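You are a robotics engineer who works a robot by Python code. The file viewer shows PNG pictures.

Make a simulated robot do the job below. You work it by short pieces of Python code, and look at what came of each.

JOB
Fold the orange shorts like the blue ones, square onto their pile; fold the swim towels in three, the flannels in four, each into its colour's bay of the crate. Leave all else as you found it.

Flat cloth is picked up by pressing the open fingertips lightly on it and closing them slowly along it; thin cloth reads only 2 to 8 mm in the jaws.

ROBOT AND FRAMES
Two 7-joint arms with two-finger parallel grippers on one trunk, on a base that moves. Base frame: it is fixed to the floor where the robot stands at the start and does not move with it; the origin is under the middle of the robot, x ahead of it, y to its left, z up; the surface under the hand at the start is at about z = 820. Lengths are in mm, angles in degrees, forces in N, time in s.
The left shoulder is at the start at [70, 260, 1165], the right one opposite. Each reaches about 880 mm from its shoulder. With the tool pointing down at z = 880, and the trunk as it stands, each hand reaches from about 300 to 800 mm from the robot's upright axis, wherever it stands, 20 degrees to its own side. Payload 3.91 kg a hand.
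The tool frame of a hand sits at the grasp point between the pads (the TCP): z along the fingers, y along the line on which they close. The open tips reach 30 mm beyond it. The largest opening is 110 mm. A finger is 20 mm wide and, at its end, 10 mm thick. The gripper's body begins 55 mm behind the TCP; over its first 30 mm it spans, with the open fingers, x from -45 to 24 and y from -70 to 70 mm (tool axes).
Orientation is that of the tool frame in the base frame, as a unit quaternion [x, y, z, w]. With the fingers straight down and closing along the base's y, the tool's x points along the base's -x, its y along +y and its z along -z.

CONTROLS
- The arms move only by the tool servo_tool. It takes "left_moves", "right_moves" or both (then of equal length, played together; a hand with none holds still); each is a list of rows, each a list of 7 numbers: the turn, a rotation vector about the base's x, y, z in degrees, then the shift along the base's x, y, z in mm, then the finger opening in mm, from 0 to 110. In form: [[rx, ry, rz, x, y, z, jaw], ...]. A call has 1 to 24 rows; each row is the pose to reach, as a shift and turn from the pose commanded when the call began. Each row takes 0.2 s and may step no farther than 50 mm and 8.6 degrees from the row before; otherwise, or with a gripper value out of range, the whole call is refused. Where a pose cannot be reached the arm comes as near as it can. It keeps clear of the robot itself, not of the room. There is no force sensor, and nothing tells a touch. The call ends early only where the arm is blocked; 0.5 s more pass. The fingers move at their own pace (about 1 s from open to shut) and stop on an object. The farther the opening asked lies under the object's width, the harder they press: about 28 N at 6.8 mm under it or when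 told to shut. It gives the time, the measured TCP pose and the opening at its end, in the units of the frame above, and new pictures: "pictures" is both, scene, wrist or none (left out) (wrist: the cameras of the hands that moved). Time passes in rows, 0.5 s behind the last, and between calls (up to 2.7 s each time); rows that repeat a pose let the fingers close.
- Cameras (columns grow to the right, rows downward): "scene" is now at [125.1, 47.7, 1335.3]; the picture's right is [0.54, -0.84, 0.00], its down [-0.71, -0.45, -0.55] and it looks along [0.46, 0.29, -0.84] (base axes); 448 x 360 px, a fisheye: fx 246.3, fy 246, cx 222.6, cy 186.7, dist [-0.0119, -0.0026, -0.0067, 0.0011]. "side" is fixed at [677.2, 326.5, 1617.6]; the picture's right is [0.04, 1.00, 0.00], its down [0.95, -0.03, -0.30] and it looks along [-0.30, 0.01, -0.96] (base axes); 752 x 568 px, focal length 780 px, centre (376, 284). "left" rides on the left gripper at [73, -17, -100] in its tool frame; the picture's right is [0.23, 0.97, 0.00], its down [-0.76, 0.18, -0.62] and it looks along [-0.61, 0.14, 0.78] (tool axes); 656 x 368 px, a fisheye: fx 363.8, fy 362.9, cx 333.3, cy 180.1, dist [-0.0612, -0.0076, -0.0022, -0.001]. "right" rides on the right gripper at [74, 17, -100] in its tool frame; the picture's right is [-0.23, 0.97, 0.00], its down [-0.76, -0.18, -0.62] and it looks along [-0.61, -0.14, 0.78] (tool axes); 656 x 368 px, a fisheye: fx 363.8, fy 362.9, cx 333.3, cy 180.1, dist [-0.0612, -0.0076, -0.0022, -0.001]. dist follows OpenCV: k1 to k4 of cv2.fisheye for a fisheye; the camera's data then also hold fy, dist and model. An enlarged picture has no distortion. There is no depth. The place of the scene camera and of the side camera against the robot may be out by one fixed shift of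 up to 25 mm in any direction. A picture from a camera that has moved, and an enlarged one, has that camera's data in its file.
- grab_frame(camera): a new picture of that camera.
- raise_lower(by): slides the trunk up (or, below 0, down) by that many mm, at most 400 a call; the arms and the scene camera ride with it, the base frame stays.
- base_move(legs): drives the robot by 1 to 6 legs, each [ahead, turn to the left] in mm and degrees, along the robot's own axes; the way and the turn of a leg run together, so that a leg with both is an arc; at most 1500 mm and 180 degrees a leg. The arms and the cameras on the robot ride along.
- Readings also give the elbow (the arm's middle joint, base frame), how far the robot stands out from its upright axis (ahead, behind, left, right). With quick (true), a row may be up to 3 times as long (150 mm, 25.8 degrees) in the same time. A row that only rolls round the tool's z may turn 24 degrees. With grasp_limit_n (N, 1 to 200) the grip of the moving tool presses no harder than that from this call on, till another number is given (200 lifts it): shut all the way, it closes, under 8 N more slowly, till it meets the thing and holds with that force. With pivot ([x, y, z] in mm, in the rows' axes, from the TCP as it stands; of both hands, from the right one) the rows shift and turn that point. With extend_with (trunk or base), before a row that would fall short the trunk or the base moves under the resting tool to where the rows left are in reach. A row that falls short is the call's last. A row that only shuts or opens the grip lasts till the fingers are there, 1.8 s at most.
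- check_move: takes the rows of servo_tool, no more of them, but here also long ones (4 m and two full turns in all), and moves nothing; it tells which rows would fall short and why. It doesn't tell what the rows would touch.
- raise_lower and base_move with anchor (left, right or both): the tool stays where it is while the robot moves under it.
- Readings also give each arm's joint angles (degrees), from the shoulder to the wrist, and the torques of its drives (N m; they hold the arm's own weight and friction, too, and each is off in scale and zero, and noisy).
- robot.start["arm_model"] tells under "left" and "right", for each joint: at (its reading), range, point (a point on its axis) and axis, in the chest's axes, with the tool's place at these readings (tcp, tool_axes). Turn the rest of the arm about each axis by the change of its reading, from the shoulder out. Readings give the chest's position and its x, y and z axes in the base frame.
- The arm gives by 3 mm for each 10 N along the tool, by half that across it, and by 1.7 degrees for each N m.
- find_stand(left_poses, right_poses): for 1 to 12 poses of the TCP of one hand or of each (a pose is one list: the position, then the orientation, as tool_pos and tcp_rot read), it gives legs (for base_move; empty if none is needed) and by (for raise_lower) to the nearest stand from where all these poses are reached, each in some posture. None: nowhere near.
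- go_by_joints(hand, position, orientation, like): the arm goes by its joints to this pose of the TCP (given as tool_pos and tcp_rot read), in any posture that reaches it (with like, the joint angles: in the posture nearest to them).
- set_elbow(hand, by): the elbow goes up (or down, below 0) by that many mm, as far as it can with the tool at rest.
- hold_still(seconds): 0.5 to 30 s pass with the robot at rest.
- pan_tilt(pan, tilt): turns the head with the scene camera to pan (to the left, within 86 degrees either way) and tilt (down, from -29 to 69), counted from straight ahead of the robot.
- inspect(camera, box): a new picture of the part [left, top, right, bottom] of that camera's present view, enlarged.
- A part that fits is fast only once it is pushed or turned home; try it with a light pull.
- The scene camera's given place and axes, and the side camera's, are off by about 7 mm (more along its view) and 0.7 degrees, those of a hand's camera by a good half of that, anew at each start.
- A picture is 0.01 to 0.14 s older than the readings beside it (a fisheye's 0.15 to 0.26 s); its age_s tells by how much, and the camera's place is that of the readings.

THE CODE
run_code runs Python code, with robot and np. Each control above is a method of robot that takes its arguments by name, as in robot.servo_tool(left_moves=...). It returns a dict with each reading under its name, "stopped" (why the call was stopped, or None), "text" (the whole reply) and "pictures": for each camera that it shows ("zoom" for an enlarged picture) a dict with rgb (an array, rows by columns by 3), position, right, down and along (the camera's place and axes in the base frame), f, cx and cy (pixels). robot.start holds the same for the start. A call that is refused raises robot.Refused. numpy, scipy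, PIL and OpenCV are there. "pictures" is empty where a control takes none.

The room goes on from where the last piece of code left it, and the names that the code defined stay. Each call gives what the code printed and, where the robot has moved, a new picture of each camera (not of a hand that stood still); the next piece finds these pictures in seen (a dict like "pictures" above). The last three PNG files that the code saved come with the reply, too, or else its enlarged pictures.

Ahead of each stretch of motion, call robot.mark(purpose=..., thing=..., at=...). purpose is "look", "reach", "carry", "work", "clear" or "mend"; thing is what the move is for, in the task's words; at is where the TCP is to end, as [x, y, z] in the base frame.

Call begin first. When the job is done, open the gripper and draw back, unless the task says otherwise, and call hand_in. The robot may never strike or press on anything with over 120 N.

Request:
begin()

```text
The code runs in /workdir/runs/start0.
time: 0.0
left_tool_pos: [404.8, 486.4, 1061.4]
left_tcp_rot: [0.0, 1.0, -0.001, 0.0]
left_width: 110.0
left_joint angles: [-18.6, 127.8, 16.5, 115.2, -67.8, 29.1, 132.9]
left_joint torques: [7.21, 16.34, 6.18, -2.36, 0.23, -0.14, -0.17]
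left_elbow: [174.0, 554.1, 1384.5]
right_tool_pos: [456.2, -16.9, 1063.1]
right_tcp_rot: [0.001, 1.0, 0.0, -0.001]
right_width: 109.9
right_joint angles: [124.3, 3.0, -104.9, 101.8, -69.8, 30.9, -170.2]
right_joint torques: [16.71, 3.88, 3.75, -4.72, 0.08, 0.14, 0.01]
right_elbow: [387.1, -248.3, 1372.1]
trunk travel left (down, up): [-675.0, 265.0]
robot x, y, heading: [0.7, -3.7, 0.1]
stands out: [504.0, 284.0, 638.0, 325.0]
chest position: [-0.5, -0.6, 1164.4]
chest axes: [[1.0, 0.0, -0.0002], [0.0, 1.0, -0.0002], [0.0002, 0.0002, 1.0]]
head pan, tilt: [32.3, 56.6]
at 0 s; pictures: scene, right, left, side
```

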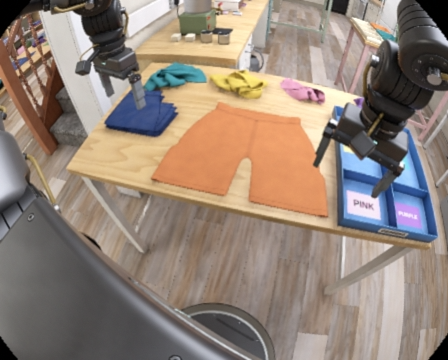

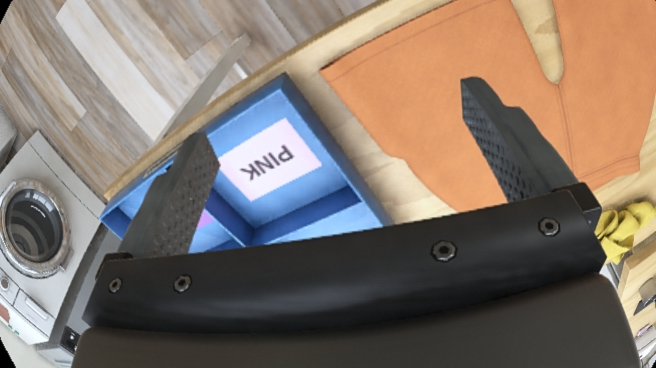

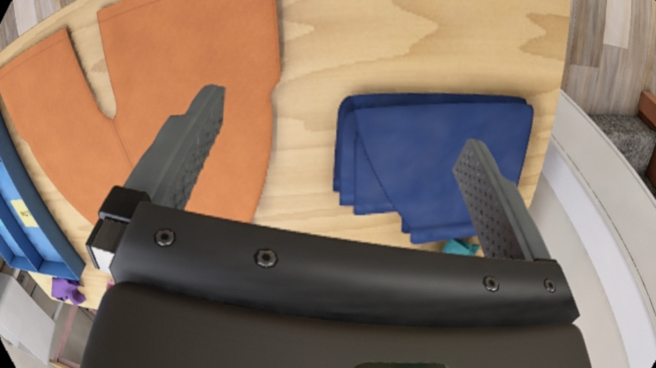

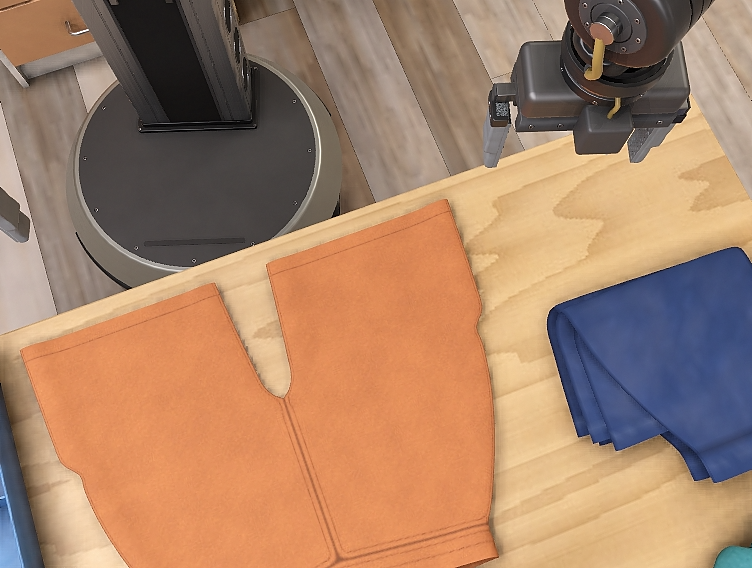

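```python
import json
s=robot.start
for k,v in s.items():
    if k!='pictures' and k!='text': print(k, v)
for k,v in s['pictures'].items():
    print(k,{a:(b if a!='rgb' else b.shape) for a,b in v.items()})
from PIL import Image
def save(p,name,scale=1):
    im=Image.fromarray(p['rgb'] if isinstance(p,dict) else p)
    if scale!=1: im=im.resize((int(im.width*scale),int(im.height*scale)),Image.LANCZOS)
    im.save(name)
save(s['pictures']['scene'],'scene0.png',3)
```

```text
stopped None
time 0.0
left_tool_pos [404.8, 486.4, 1061.4]
left_tcp_rot [0.0, 1.0, -0.001, 0.0]
left_width 110.0
left_joint angles [-18.6, 127.8, 16.5, 115.2, -67.8, 29.1, 132.9]
left_joint torques [7.21, 16.34, 6.18, -2.36, 0.23, -0.14, -0.17]
left_elbow [174.0, 554.1, 1384.5]
right_tool_pos [456.2, -16.9, 1063.1]
right_tcp_rot [0.001, 1.0, 0.0, -0.001]
right_width 109.9
right_joint angles [124.3, 3.0, -104.9, 101.8, -69.8, 30.9, -170.2]
right_joint torques [16.71, 3.88, 3.75, -4.72, 0.08, 0.14, 0.01]
right_elbow [387.1, -248.3, 1372.1]
trunk travel left (down, up) [-675.0, 265.0]
robot x, y, heading [0.7, -3.7, 0.1]
stands out [504.0, 284.0, 638.0, 325.0]
chest position [-0.5, -0.6, 1164.4]
chest axes [[1.0, 0.0, -0.0002], [0.0, 1.0, -0.0002], [0.0002, 0.0002, 1.0]]
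head pan, tilt [32.3, 56.6]
arm_model {'left': {'at': [-18.56, 127.77, 16.53, 115.24, -67.76, 29.07, 132.85], 'range': [[-66.0, 170.0], [-23.0, 147.0], [-147.0, 147.0], [2.0, 144.0], [-84.0, 84.0], [-115.0, 115.0], [-172.0, 172.0]], 'point': [[69.8, 187.5, 0.1], [69.8, 259.9, 0.1], [91.9, 349.6, 66.1], [173.9, 553.6, 217.1], [378.9, 458.7, 155.4], [404.5, 486.3, 87.7], [404.6, 486.3, 32.7]], 'axis': [[0.0, -1.0, -0.0002], [0.9481, 0.0001, -0.3181], [-0.1948, -0.7904, -0.5808], [0.0286, 0.5873, -0.8089], [-0.5942, -0.6407, -0.4862], [-0.7332, 0.6801, 0.0], [-0.0002, -0.0002, 1.0]], 'slides': [False, False, False, False, False, False, False], 'tcp': [404.6, 486.3, -102.3], 'tool_axes': [[-1.0, -0.0001, -0.0002], [-0.0001, 1.0, 0.0002], [0.0002, 0.0002, -1.0]]}, 'right': {'at': [124.33, 2.98, -104.91, 101.83, -69.85, 30.89, -170.15], 'range': [[-66.0, 170.0], [-23.0, 147.0], [-147.0, 147.0], [2.0, 144.0], [-84.0, 84.0], [-115.0, 115.0], [-172.0, 172.0]], 'point': [[69.8, -188.0, 0.0], [69.8, -260.4, 0.0], [163.4, -266.3, 64.0], [387.6, -250.2, 207.5], [417.0, -24.0, 154.8], [456.2, -17.1, 88.3], [456.3, -17.1, 33.3]], 'axis': [[0.0, -1.0, -0.0002], [0.5641, 0.0002, -0.8257], [0.8246, -0.0521, 0.5633], [-0.534, 0.2568, 0.8055], [0.8454, 0.1469, 0.5136], [-0.1712, 0.9852, 0.0001], [0.0003, 0.0001, -1.0]], 'slides': [False, False, False, False, False, False, False], 'tcp': [456.3, -17.1, -101.7], 'tool_axes': [[-1.0, -0.0002, -0.0003], [-0.0002, 1.0, 0.0001], [0.0003, 0.0001, -1.0]]}}
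scene {'position': array([ 125.1,   47.7, 1335.3]), 'right': array([ 5.350e-01, -8.448e-01,  1.000e-04]), 'down': array([-0.7056, -0.4469, -0.5499]), 'along': array([ 0.4646,  0.2941, -0.8353]), 'f': 246.3, 'cx': 222.6, 'cy': 186.7, 'fy': 246.0, 'dist': array([-0.0119, -0.0026, -0.0067,  0.0011]), 'model': 'fisheye', 'age_s': 0.192, 'rgb': (360, 448, 3)}
right {'position': array([3.8350e+02, 5.0000e-01, 1.1633e+03]), 'right': array([0.2273, 0.9738, 0.0012]), 'down': array([ 0.7618, -0.1785,  0.6228]), 'along': array([ 0.6067, -0.1407, -0.7823]), 'f': 363.8, 'cx': 333.3, 'cy': 180.1, 'fy': 362.9, 'dist': array([-0.0612, -0.0076, -0.0022, -0.001 ]), 'model': 'fisheye', 'age_s': 0.202, 'rgb': (368, 656, 3)}
left {'position': array([ 331.8,  470.1, 1162. ]), 'right': array([-2.266e-01,  9.740e-01,  2.000e-04]), 'down': array([0.7618, 0.1771, 0.6231]), 'along': array([ 0.6068,  0.1414, -0.7821]), 'f': 363.8, 'cx': 333.3, 'cy': 180.1, 'fy': 362.9, 'dist': array([-0.0612, -0.0076, -0.0022, -0.001 ]), 'model': 'fisheye', 'age_s': 0.18, 'rgb': (368, 656, 3)}
side {'position': array([ 677.2,  326.5, 1617.6]), 'right': array([0.0354, 0.9994, 0.    ]), 'down': array([ 0.9546, -0.0338, -0.2959]), 'along': array([-0.2957,  0.0105, -0.9552]), 'f': 780.3, 'cx': 376.0, 'cy': 284.0, 'age_s': 0.056, 'rgb': (568, 752, 3)}
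at 0 s; pictures: scene0.png
```

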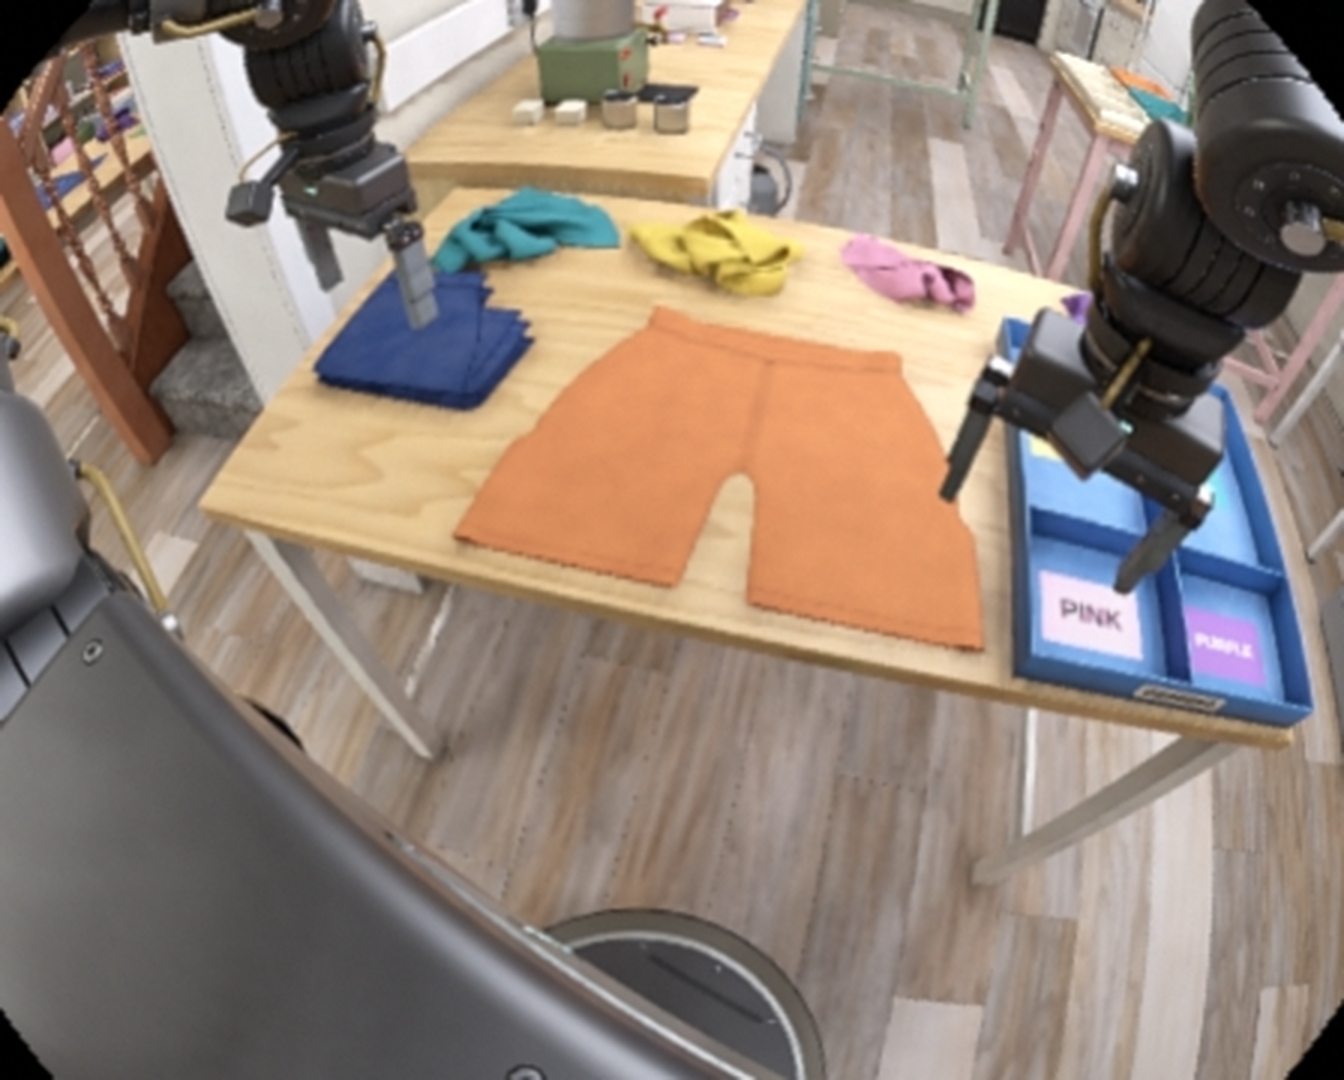

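```python
import cv2
from scipy.spatial.transform import Rotation as Rot
from PIL import ImageDraw
def proj(c,P):
    P=np.asarray(P,float)
    d=P-np.asarray(c['position'])
    x=d@np.asarray(c['right']); y=d@np.asarray(c['down']); z=d@np.asarray(c['along'])
    fy=c.get('fy',c['f'])
    if c.get('model')=='fisheye':
        r=np.hypot(x,y); th=np.arctan2(r,z); k=c['dist']
        td=th*(1+k[0]*th**2+k[1]*th**4+k[2]*th**6+k[3]*th**8)
        sc=td/np.maximum(r,1e-9)
        u=c['cx']+c['f']*x*sc; v=c['cy']+fy*y*sc
        bad=th>1.45
    else:
        u=c['cx']+c['f']*x/z; v=c['cy']+fy*y/z; bad=z<=0
    u=np.where(bad,-1e4,u); v=np.where(bad,-1e4,v)
    return np.stack([u,v],-1)
def ray(c,uv):
    uv=np.asarray(uv,float)
    fy=c.get('fy',c['f'])
    x=(uv[...,0]-c['cx'])/c['f']; y=(uv[...,1]-c['cy'])/fy
    if c.get('model')=='fisheye':
        td=np.hypot(x,y); th=td.copy(); k=c['dist']
        for i in range(20):
            th=th-(th*(1+k[0]*th**2+k[1]*th**4+k[2]*th**6+k[3]*th**8)-td)/(1+3*k[0]*th**2+5*k[1]*th**4+7*k[2]*th**6+9*k[3]*th**8)
        sc=np.sin(th)/np.maximum(td,1e-9)
        x=x*sc;y=y*sc;z=np.cos(th)
    else: z=np.ones_like(x)
    d=x[...,None]*np.asarray(c['right'])+y[...,None]*np.asarray(c['down'])+z[...,None]*np.asarray(c['along'])
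    return d/np.linalg.norm(d,axis=-1,keepdims=True)
def hit(c,uv,z=820):
    d=ray(c,uv); p=np.asarray(c['position'])
    t=(z-p[2])/d[...,2]
    return p+t[...,None]*d
def tri(obs):
    A=np.zeros((3,3));b=np.zeros(3)
    for c,uv in obs:
        d=ray(c,np.array([uv]))[0]; M=np.eye(3)-np.outer(d,d); A+=M; b+=M@np.asarray(c['position'])
    P=np.linalg.solve(A,b)
    return P,[np.round(proj(c,P)-np.array(uv),1) for c,uv in obs]
def ortho(c,xr=(200,1100),yr=(-450,900),z=820,res=1.0,grid=100):
    xs=np.arange(xr[1],xr[0],-res); ys=np.arange(yr[1],yr[0],-res)
    X,Y=np.meshgrid(xs,ys,indexing='ij')
    uv=proj(c,np.stack([X,Y,np.full_like(X,z)],-1)).astype(np.float32)
    im=cv2.remap(c['rgb'],uv[...,0],uv[...,1],cv2.INTER_CUBIC)
    im=Image.fromarray(im); d=ImageDraw.Draw(im,'RGBA')
    if grid:
        for x in range(int(np.ceil(xr[0]/grid))*grid,int(xr[1])+1,grid):
            r=(xr[1]-x)/res; d.line([(0,r),(im.width,r)],fill=(0,0,0,70)); d.text((2,r+1),str(x),fill=(255,0,0))
        for y in range(int(np.ceil(yr[0]/grid))*grid,int(yr[1])+1,grid):
            r=(yr[1]-y)/res; d.line([(r,0),(r,im.height)],fill=(0,0,0,70)); d.text((r+2,2),str(y),fill=(255,0,0))
    return im
S0=robot.start['pictures']
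ortho(S0['scene'],xr=(150,1300)).save('o1.png')
ortho(S0['side'],xr=(150,1300)).save('o2.png')
z=robot.inspect(camera='side',box=[500,200,752,520]); save(z['pictures']['zoom'],'z.png')
print({a:(b if a!='rgb' else b.shape) for a,b in z['pictures']['zoom'].items()})
```

```text
{'position': array([ 677.2,  326.5, 1617.6]), 'right': array([0.0354, 0.9994, 0.    ]), 'down': array([ 0.9546, -0.0338, -0.2959]), 'along': array([-0.2957,  0.0105, -0.9552]), 'f': 1385.0, 'cx': 84.6, 'cy': 149.1, 'age_s': 0.056, 'rgb': (568, 752, 3)}
at 0 s; pictures: o1.png, o2.png, z.png
```

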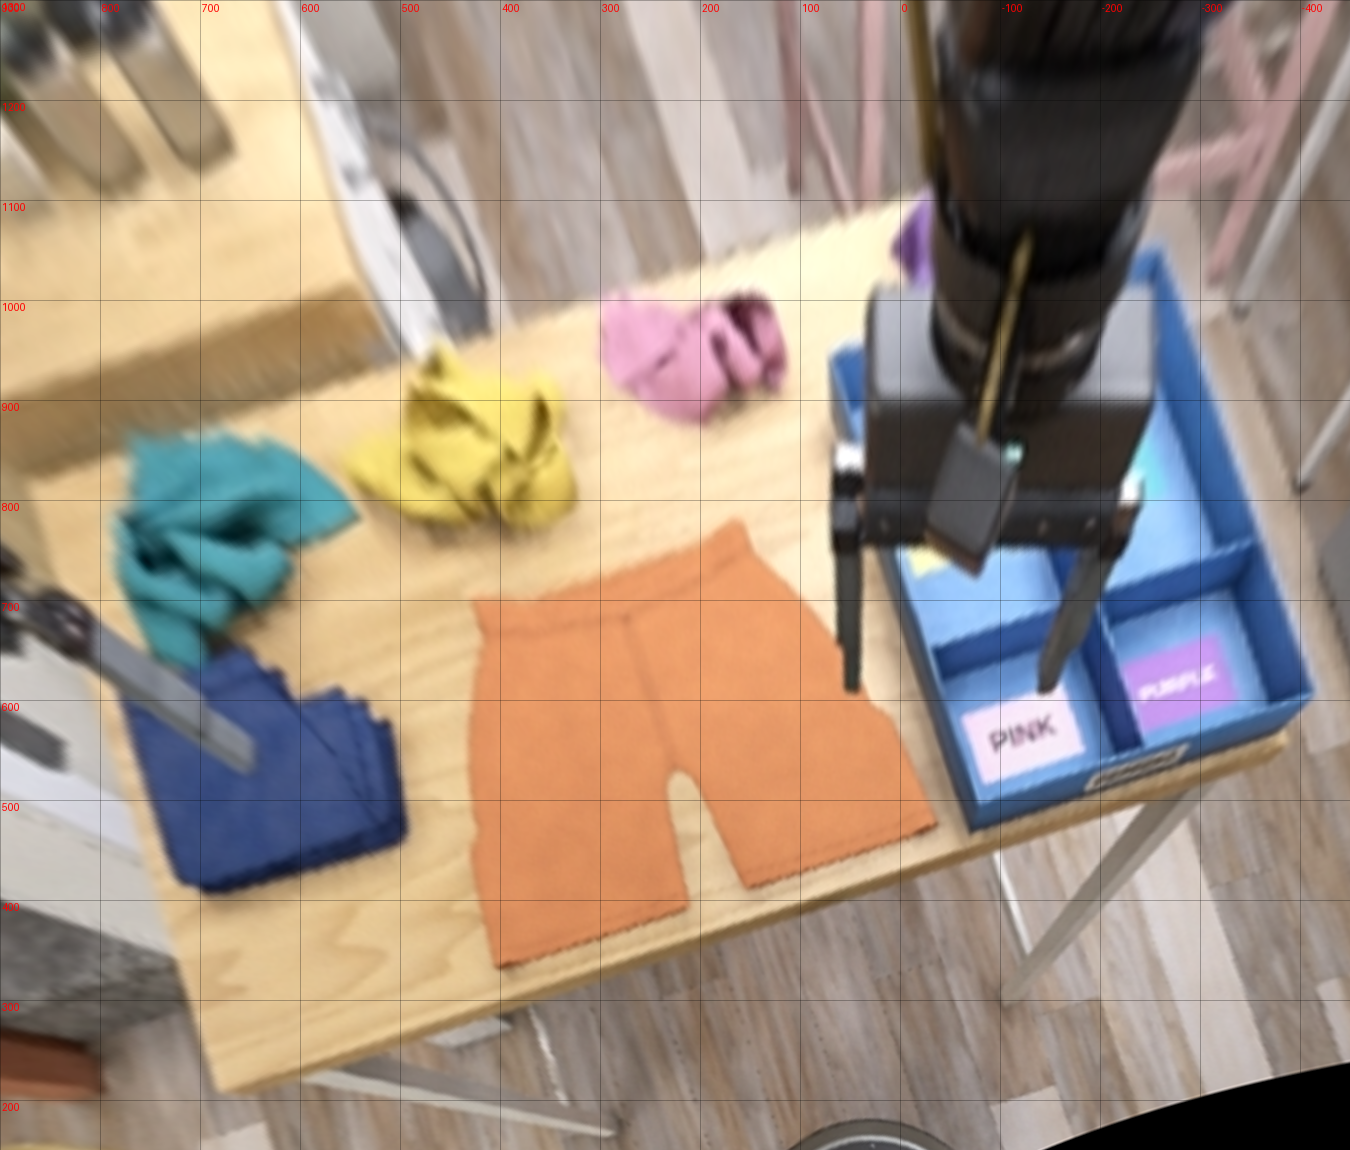

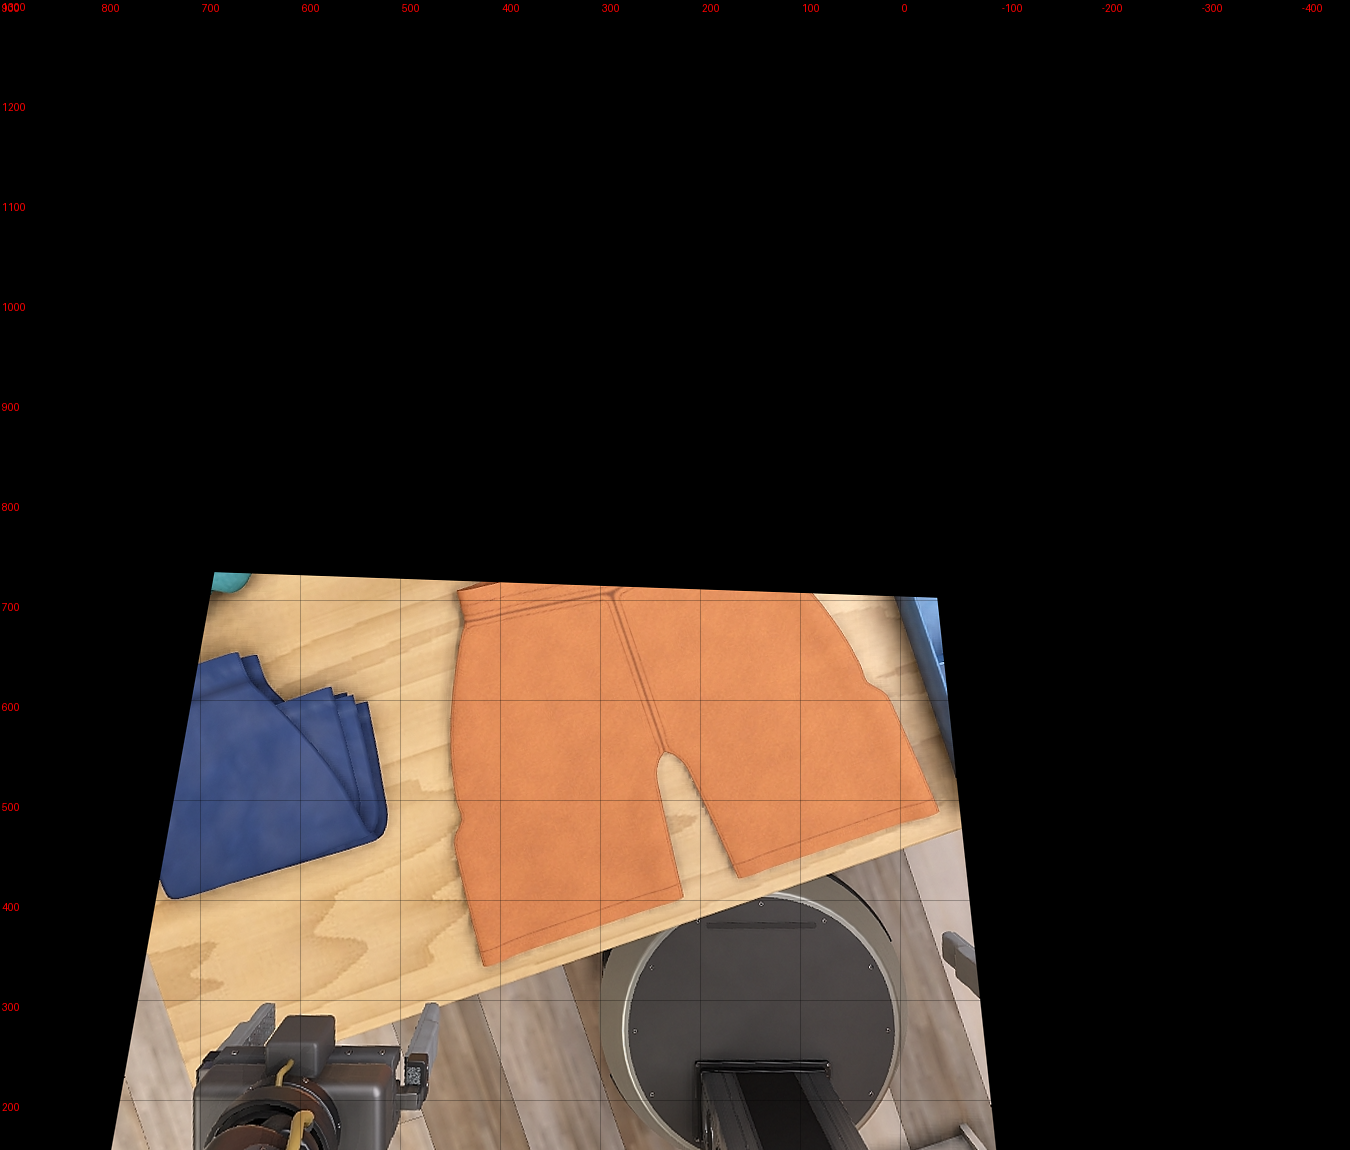

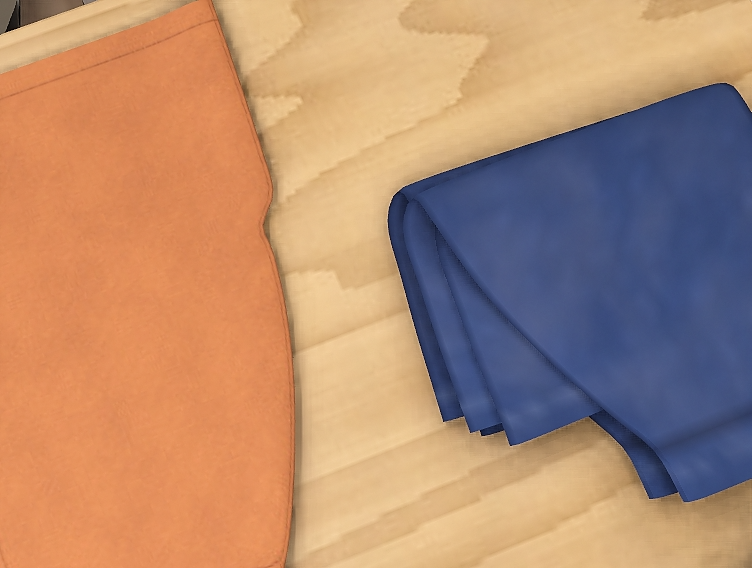

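```python
def zoom(cam,box,name=None,scale=1):
    p=robot.inspect(camera=cam,box=list(box))['pictures']['zoom']
    if name: save(p,name,scale)
    return p
Z1=zoom('scene',[90,75,200,150],'z1.png',2)
Z2=zoom('left',[310,70,560,260],'z2.png',2)
Z3=zoom('side',[530,360,752,520],'z3.png',1.5)
```

```text
at 0 s; pictures: z1.png, z2.png, z3.png
```

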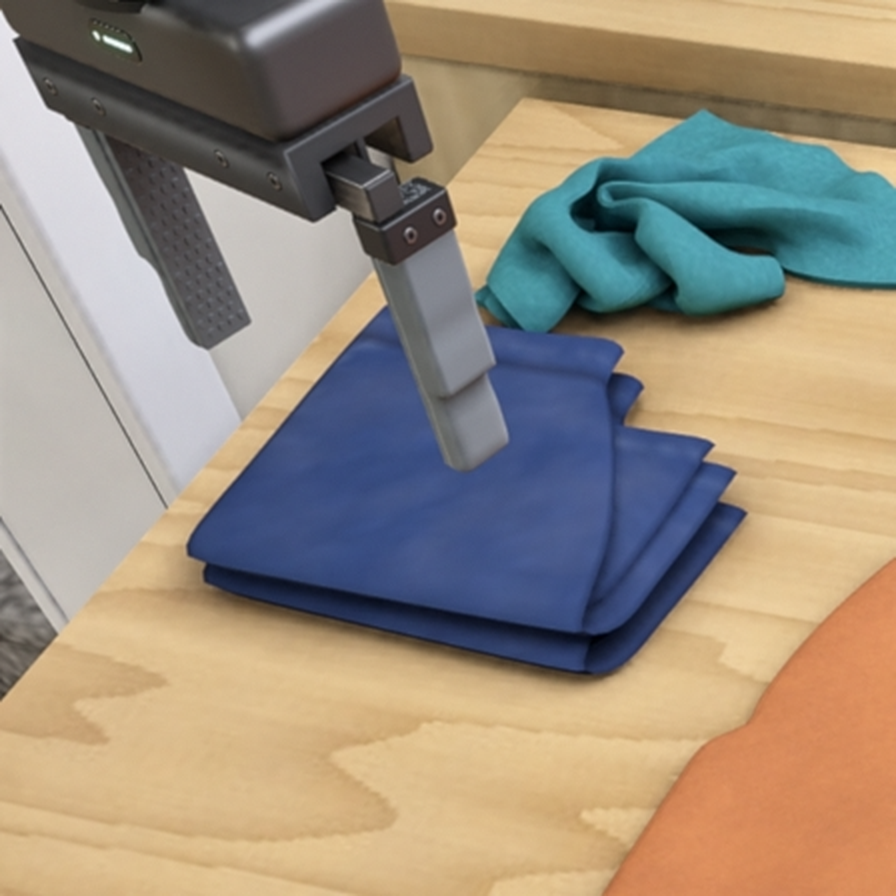

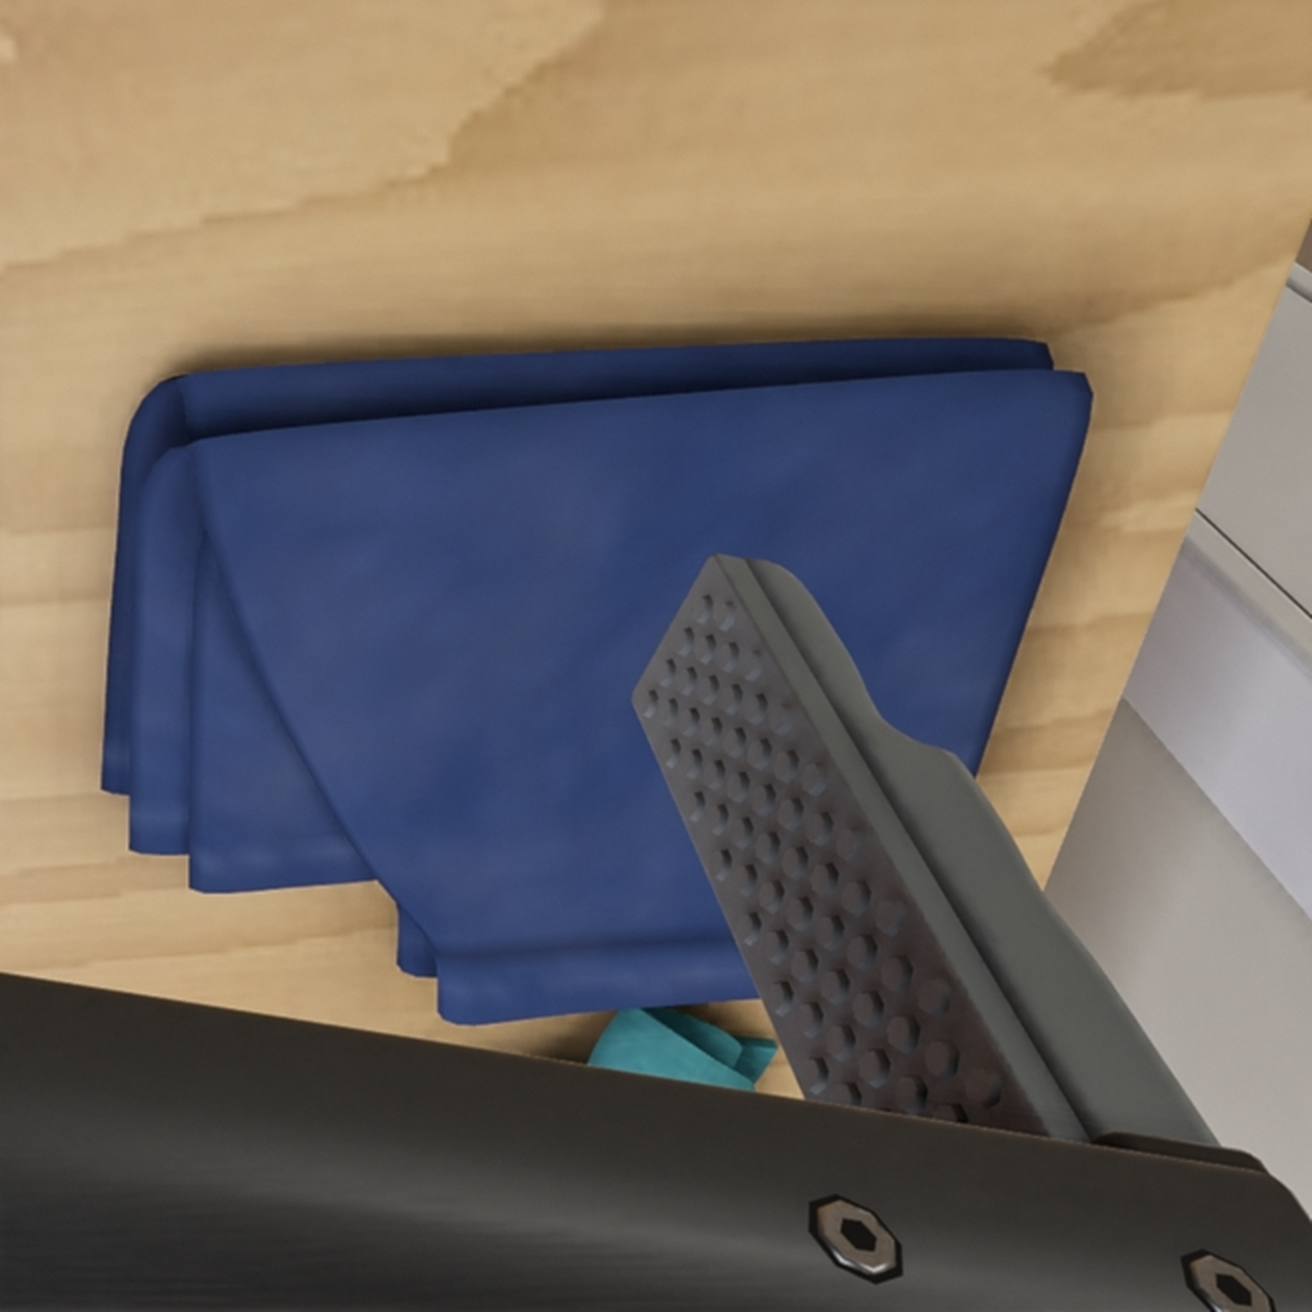

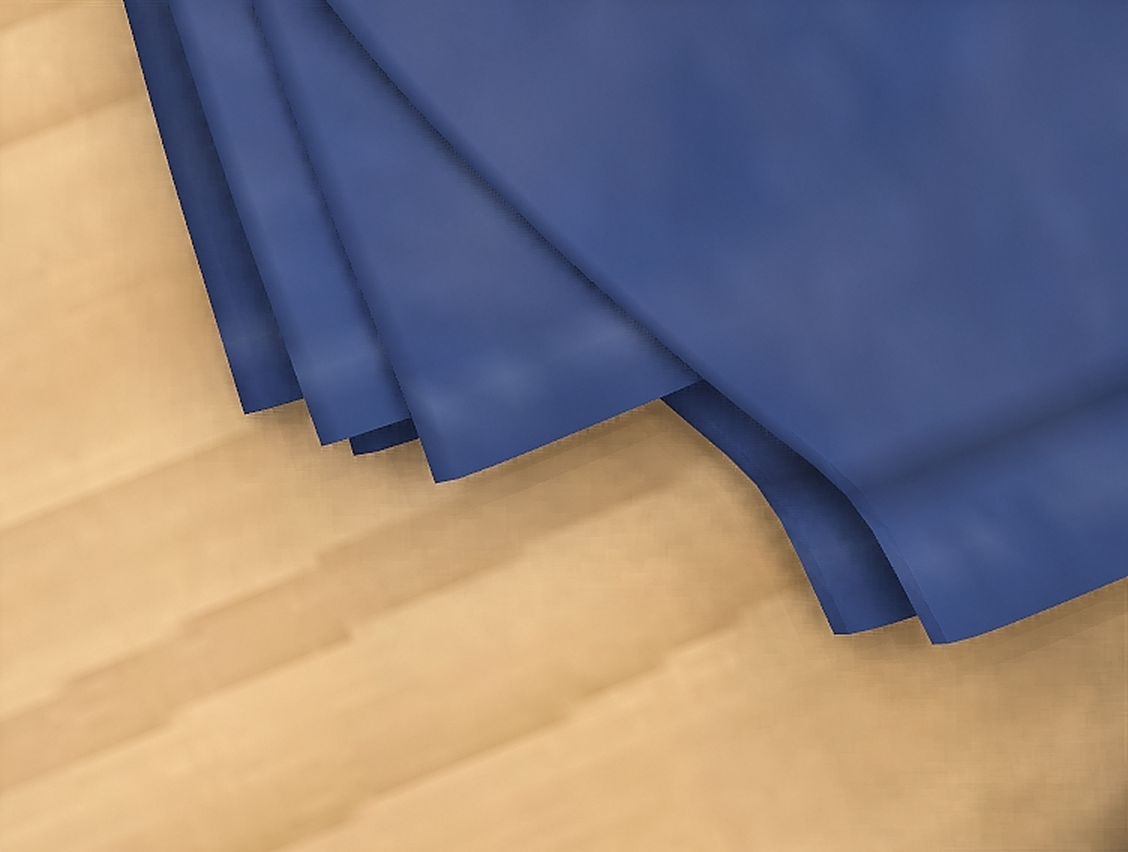

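```python
Z4=zoom('scene',[135,45,275,110],'z1.png',2.5)
Z5=zoom('scene',[270,65,380,125],'z2.png',2)
Z6=zoom('scene',[320,90,448,255],'z3.png',2.5)
```

```text
at 0 s; pictures: z1.png, z2.png, z3.png
```

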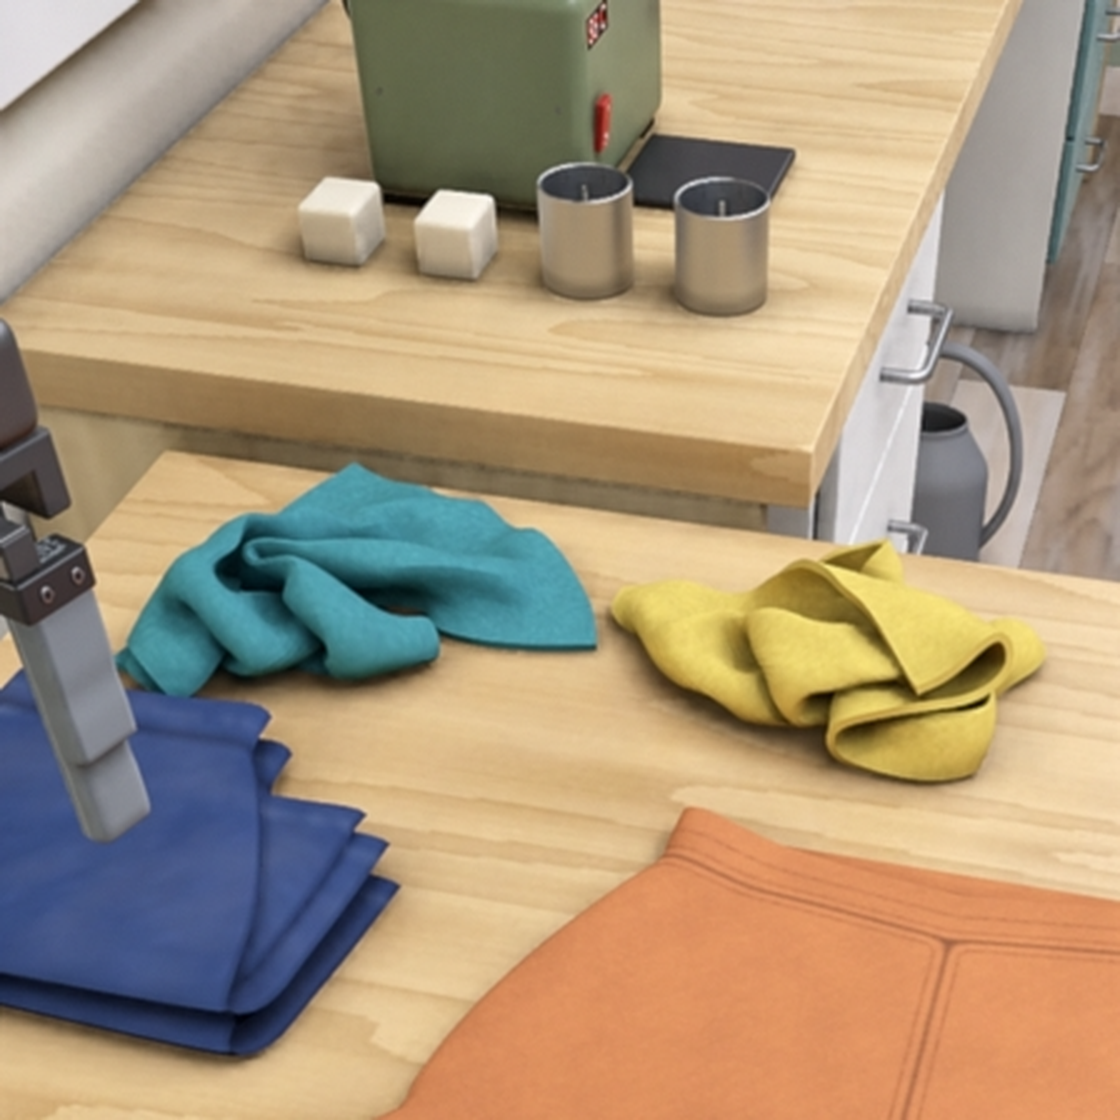

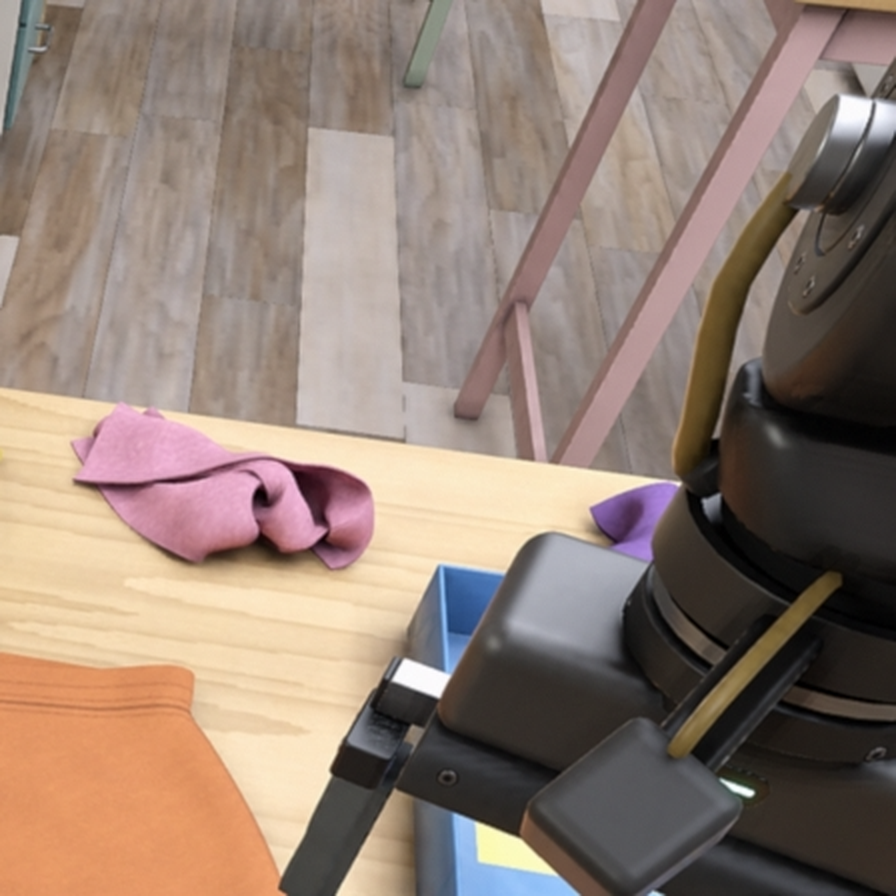

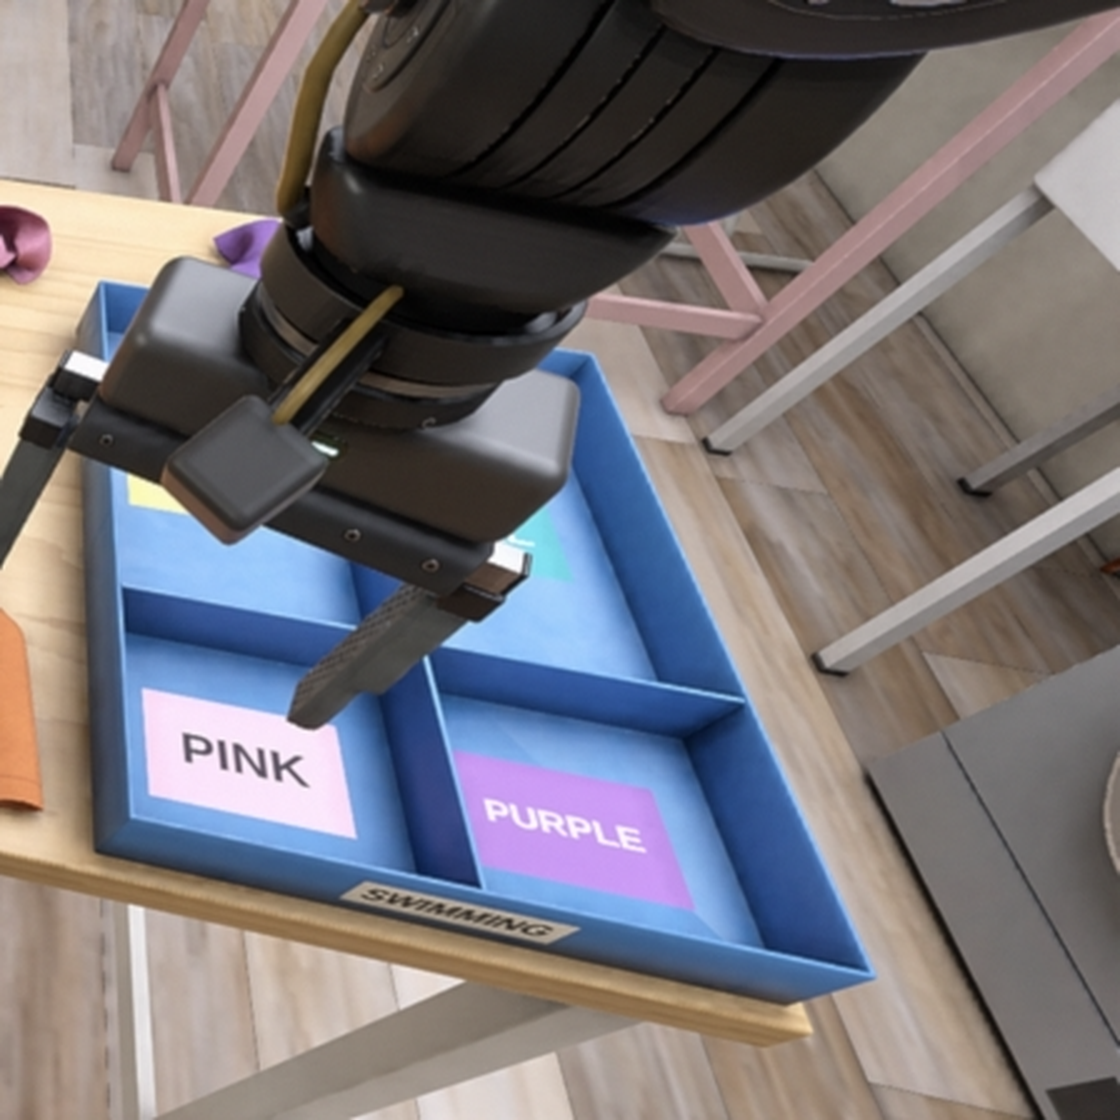

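```python
TH=np.radians(18.2)
def T2B(u,v,z=None):
    u=np.asarray(u,float);v=np.asarray(v,float)
    x=u*np.cos(TH)-v*np.sin(TH); y=u*np.sin(TH)+v*np.cos(TH)
    if z is None: return np.stack([x,y],-1)
    return np.stack([x,y,np.zeros_like(x)+z],-1)
def B2T(P):
    P=np.asarray(P,float); Q=P.copy()
    Q[...,0]=P[...,0]*np.cos(TH)+P[...,1]*np.sin(TH); Q[...,1]=-P[...,0]*np.sin(TH)+P[...,1]*np.cos(TH)
    return Q
def drawgrid(im,ur,vr,res,grid):
    d=ImageDraw.Draw(im,'RGBA')
    if grid:
        for x in range(int(np.ceil(ur[0]/grid))*grid,int(ur[1])+1,grid):
            r=(ur[1]-x)/res; d.line([(0,r),(im.width,r)],fill=(0,0,0,55)); d.text((2,r+1),str(x),fill=(200,0,0))
        for y in range(int(np.ceil(vr[0]/grid))*grid,int(vr[1])+1,grid):
            r=(vr[1]-y)/res; d.line([(r,0),(r,im.height)],fill=(0,0,0,55)); d.text((r+2,2),str(y),fill=(200,0,0))
    return im
def tiles(cam,ur,vr,z=820,ts=None):
    c=robot.grab_frame(camera=cam)['pictures'][cam]
    H,W=c['rgb'].shape[:2]
    U,V=np.meshgrid(np.linspace(*ur,40),np.linspace(*vr,40))
    uv=proj(c,T2B(U,V,z)).reshape(-1,2)
    uv=uv[(uv[:,0]>=0)&(uv[:,0]<W)&(uv[:,1]>=0)&(uv[:,1]<H)]
    ts=ts or {'scene':90,'side':300,'left':200,'right':200}[cam]
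    out=[c]
    if len(uv)==0: return out
    lo=np.maximum(uv.min(0)-6,0); hi=np.minimum(uv.max(0)+6,[W,H])
    n=np.ceil((hi-lo)/(ts*0.85)).astype(int)
    for i in range(n[0]):
        for j in range(n[1]):
            cc=lo+(hi-lo)*(np.array([i,j])+.5)/n
            if not (np.abs(uv-cc).max(1)<ts*0.5).any(): continue
            b=[max(0,cc[0]-ts/2),max(0,cc[1]-ts/2),min(W,cc[0]+ts/2),min(H,cc[1]+ts/2)]
            out.append(zoom(cam,[int(round(a)) for a in b]))
    return out
def mosaic(ts,ur,vr,z=820,res=1.0,grid=50):
    U,V=np.meshgrid(np.arange(ur[1],ur[0],-res),np.arange(vr[1],vr[0],-res),indexing='ij')
    P=T2B(U,V,z); out=np.zeros(U.shape+(3,),np.uint8); best=np.full(U.shape,-1.0)
    for i,c in enumerate(ts):
        uv=proj(c,P).astype(np.float32); H,W=c['rgb'].shape[:2]
        m=np.minimum(np.minimum(uv[...,0],W-1-uv[...,0]),np.minimum(uv[...,1],H-1-uv[...,1]))
        sc=np.where(m>=0,(m+1)*(1e-4 if (i==0 and len(ts)>1) else 1),-1)
        im=cv2.remap(c['rgb'],uv[...,0],uv[...,1],cv2.INTER_CUBIC)
        k=sc>best; out[k]=im[k]; best[k]=sc[k]
    return drawgrid(Image.fromarray(out),ur,vr,res,grid)
ur=(380,1100);vr=(-580,620)
T0={cam:tiles(cam,ur,vr) for cam in ['scene','side','left','right']}
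print({k:len(v) for k,v in T0.items()})
mosaic(T0['scene'],ur,vr,res=0.8).save('m1.png')
mosaic(T0['side'],ur,vr,res=0.8).save('m2.png')
mosaic(T0['left'],ur,vr,res=0.8).save('m3.png')
```

```text
{'scene': 19, 'side': 10, 'left': 9, 'right': 13}
at 0 s; pictures: m1.png, m2.png, m3.png
```

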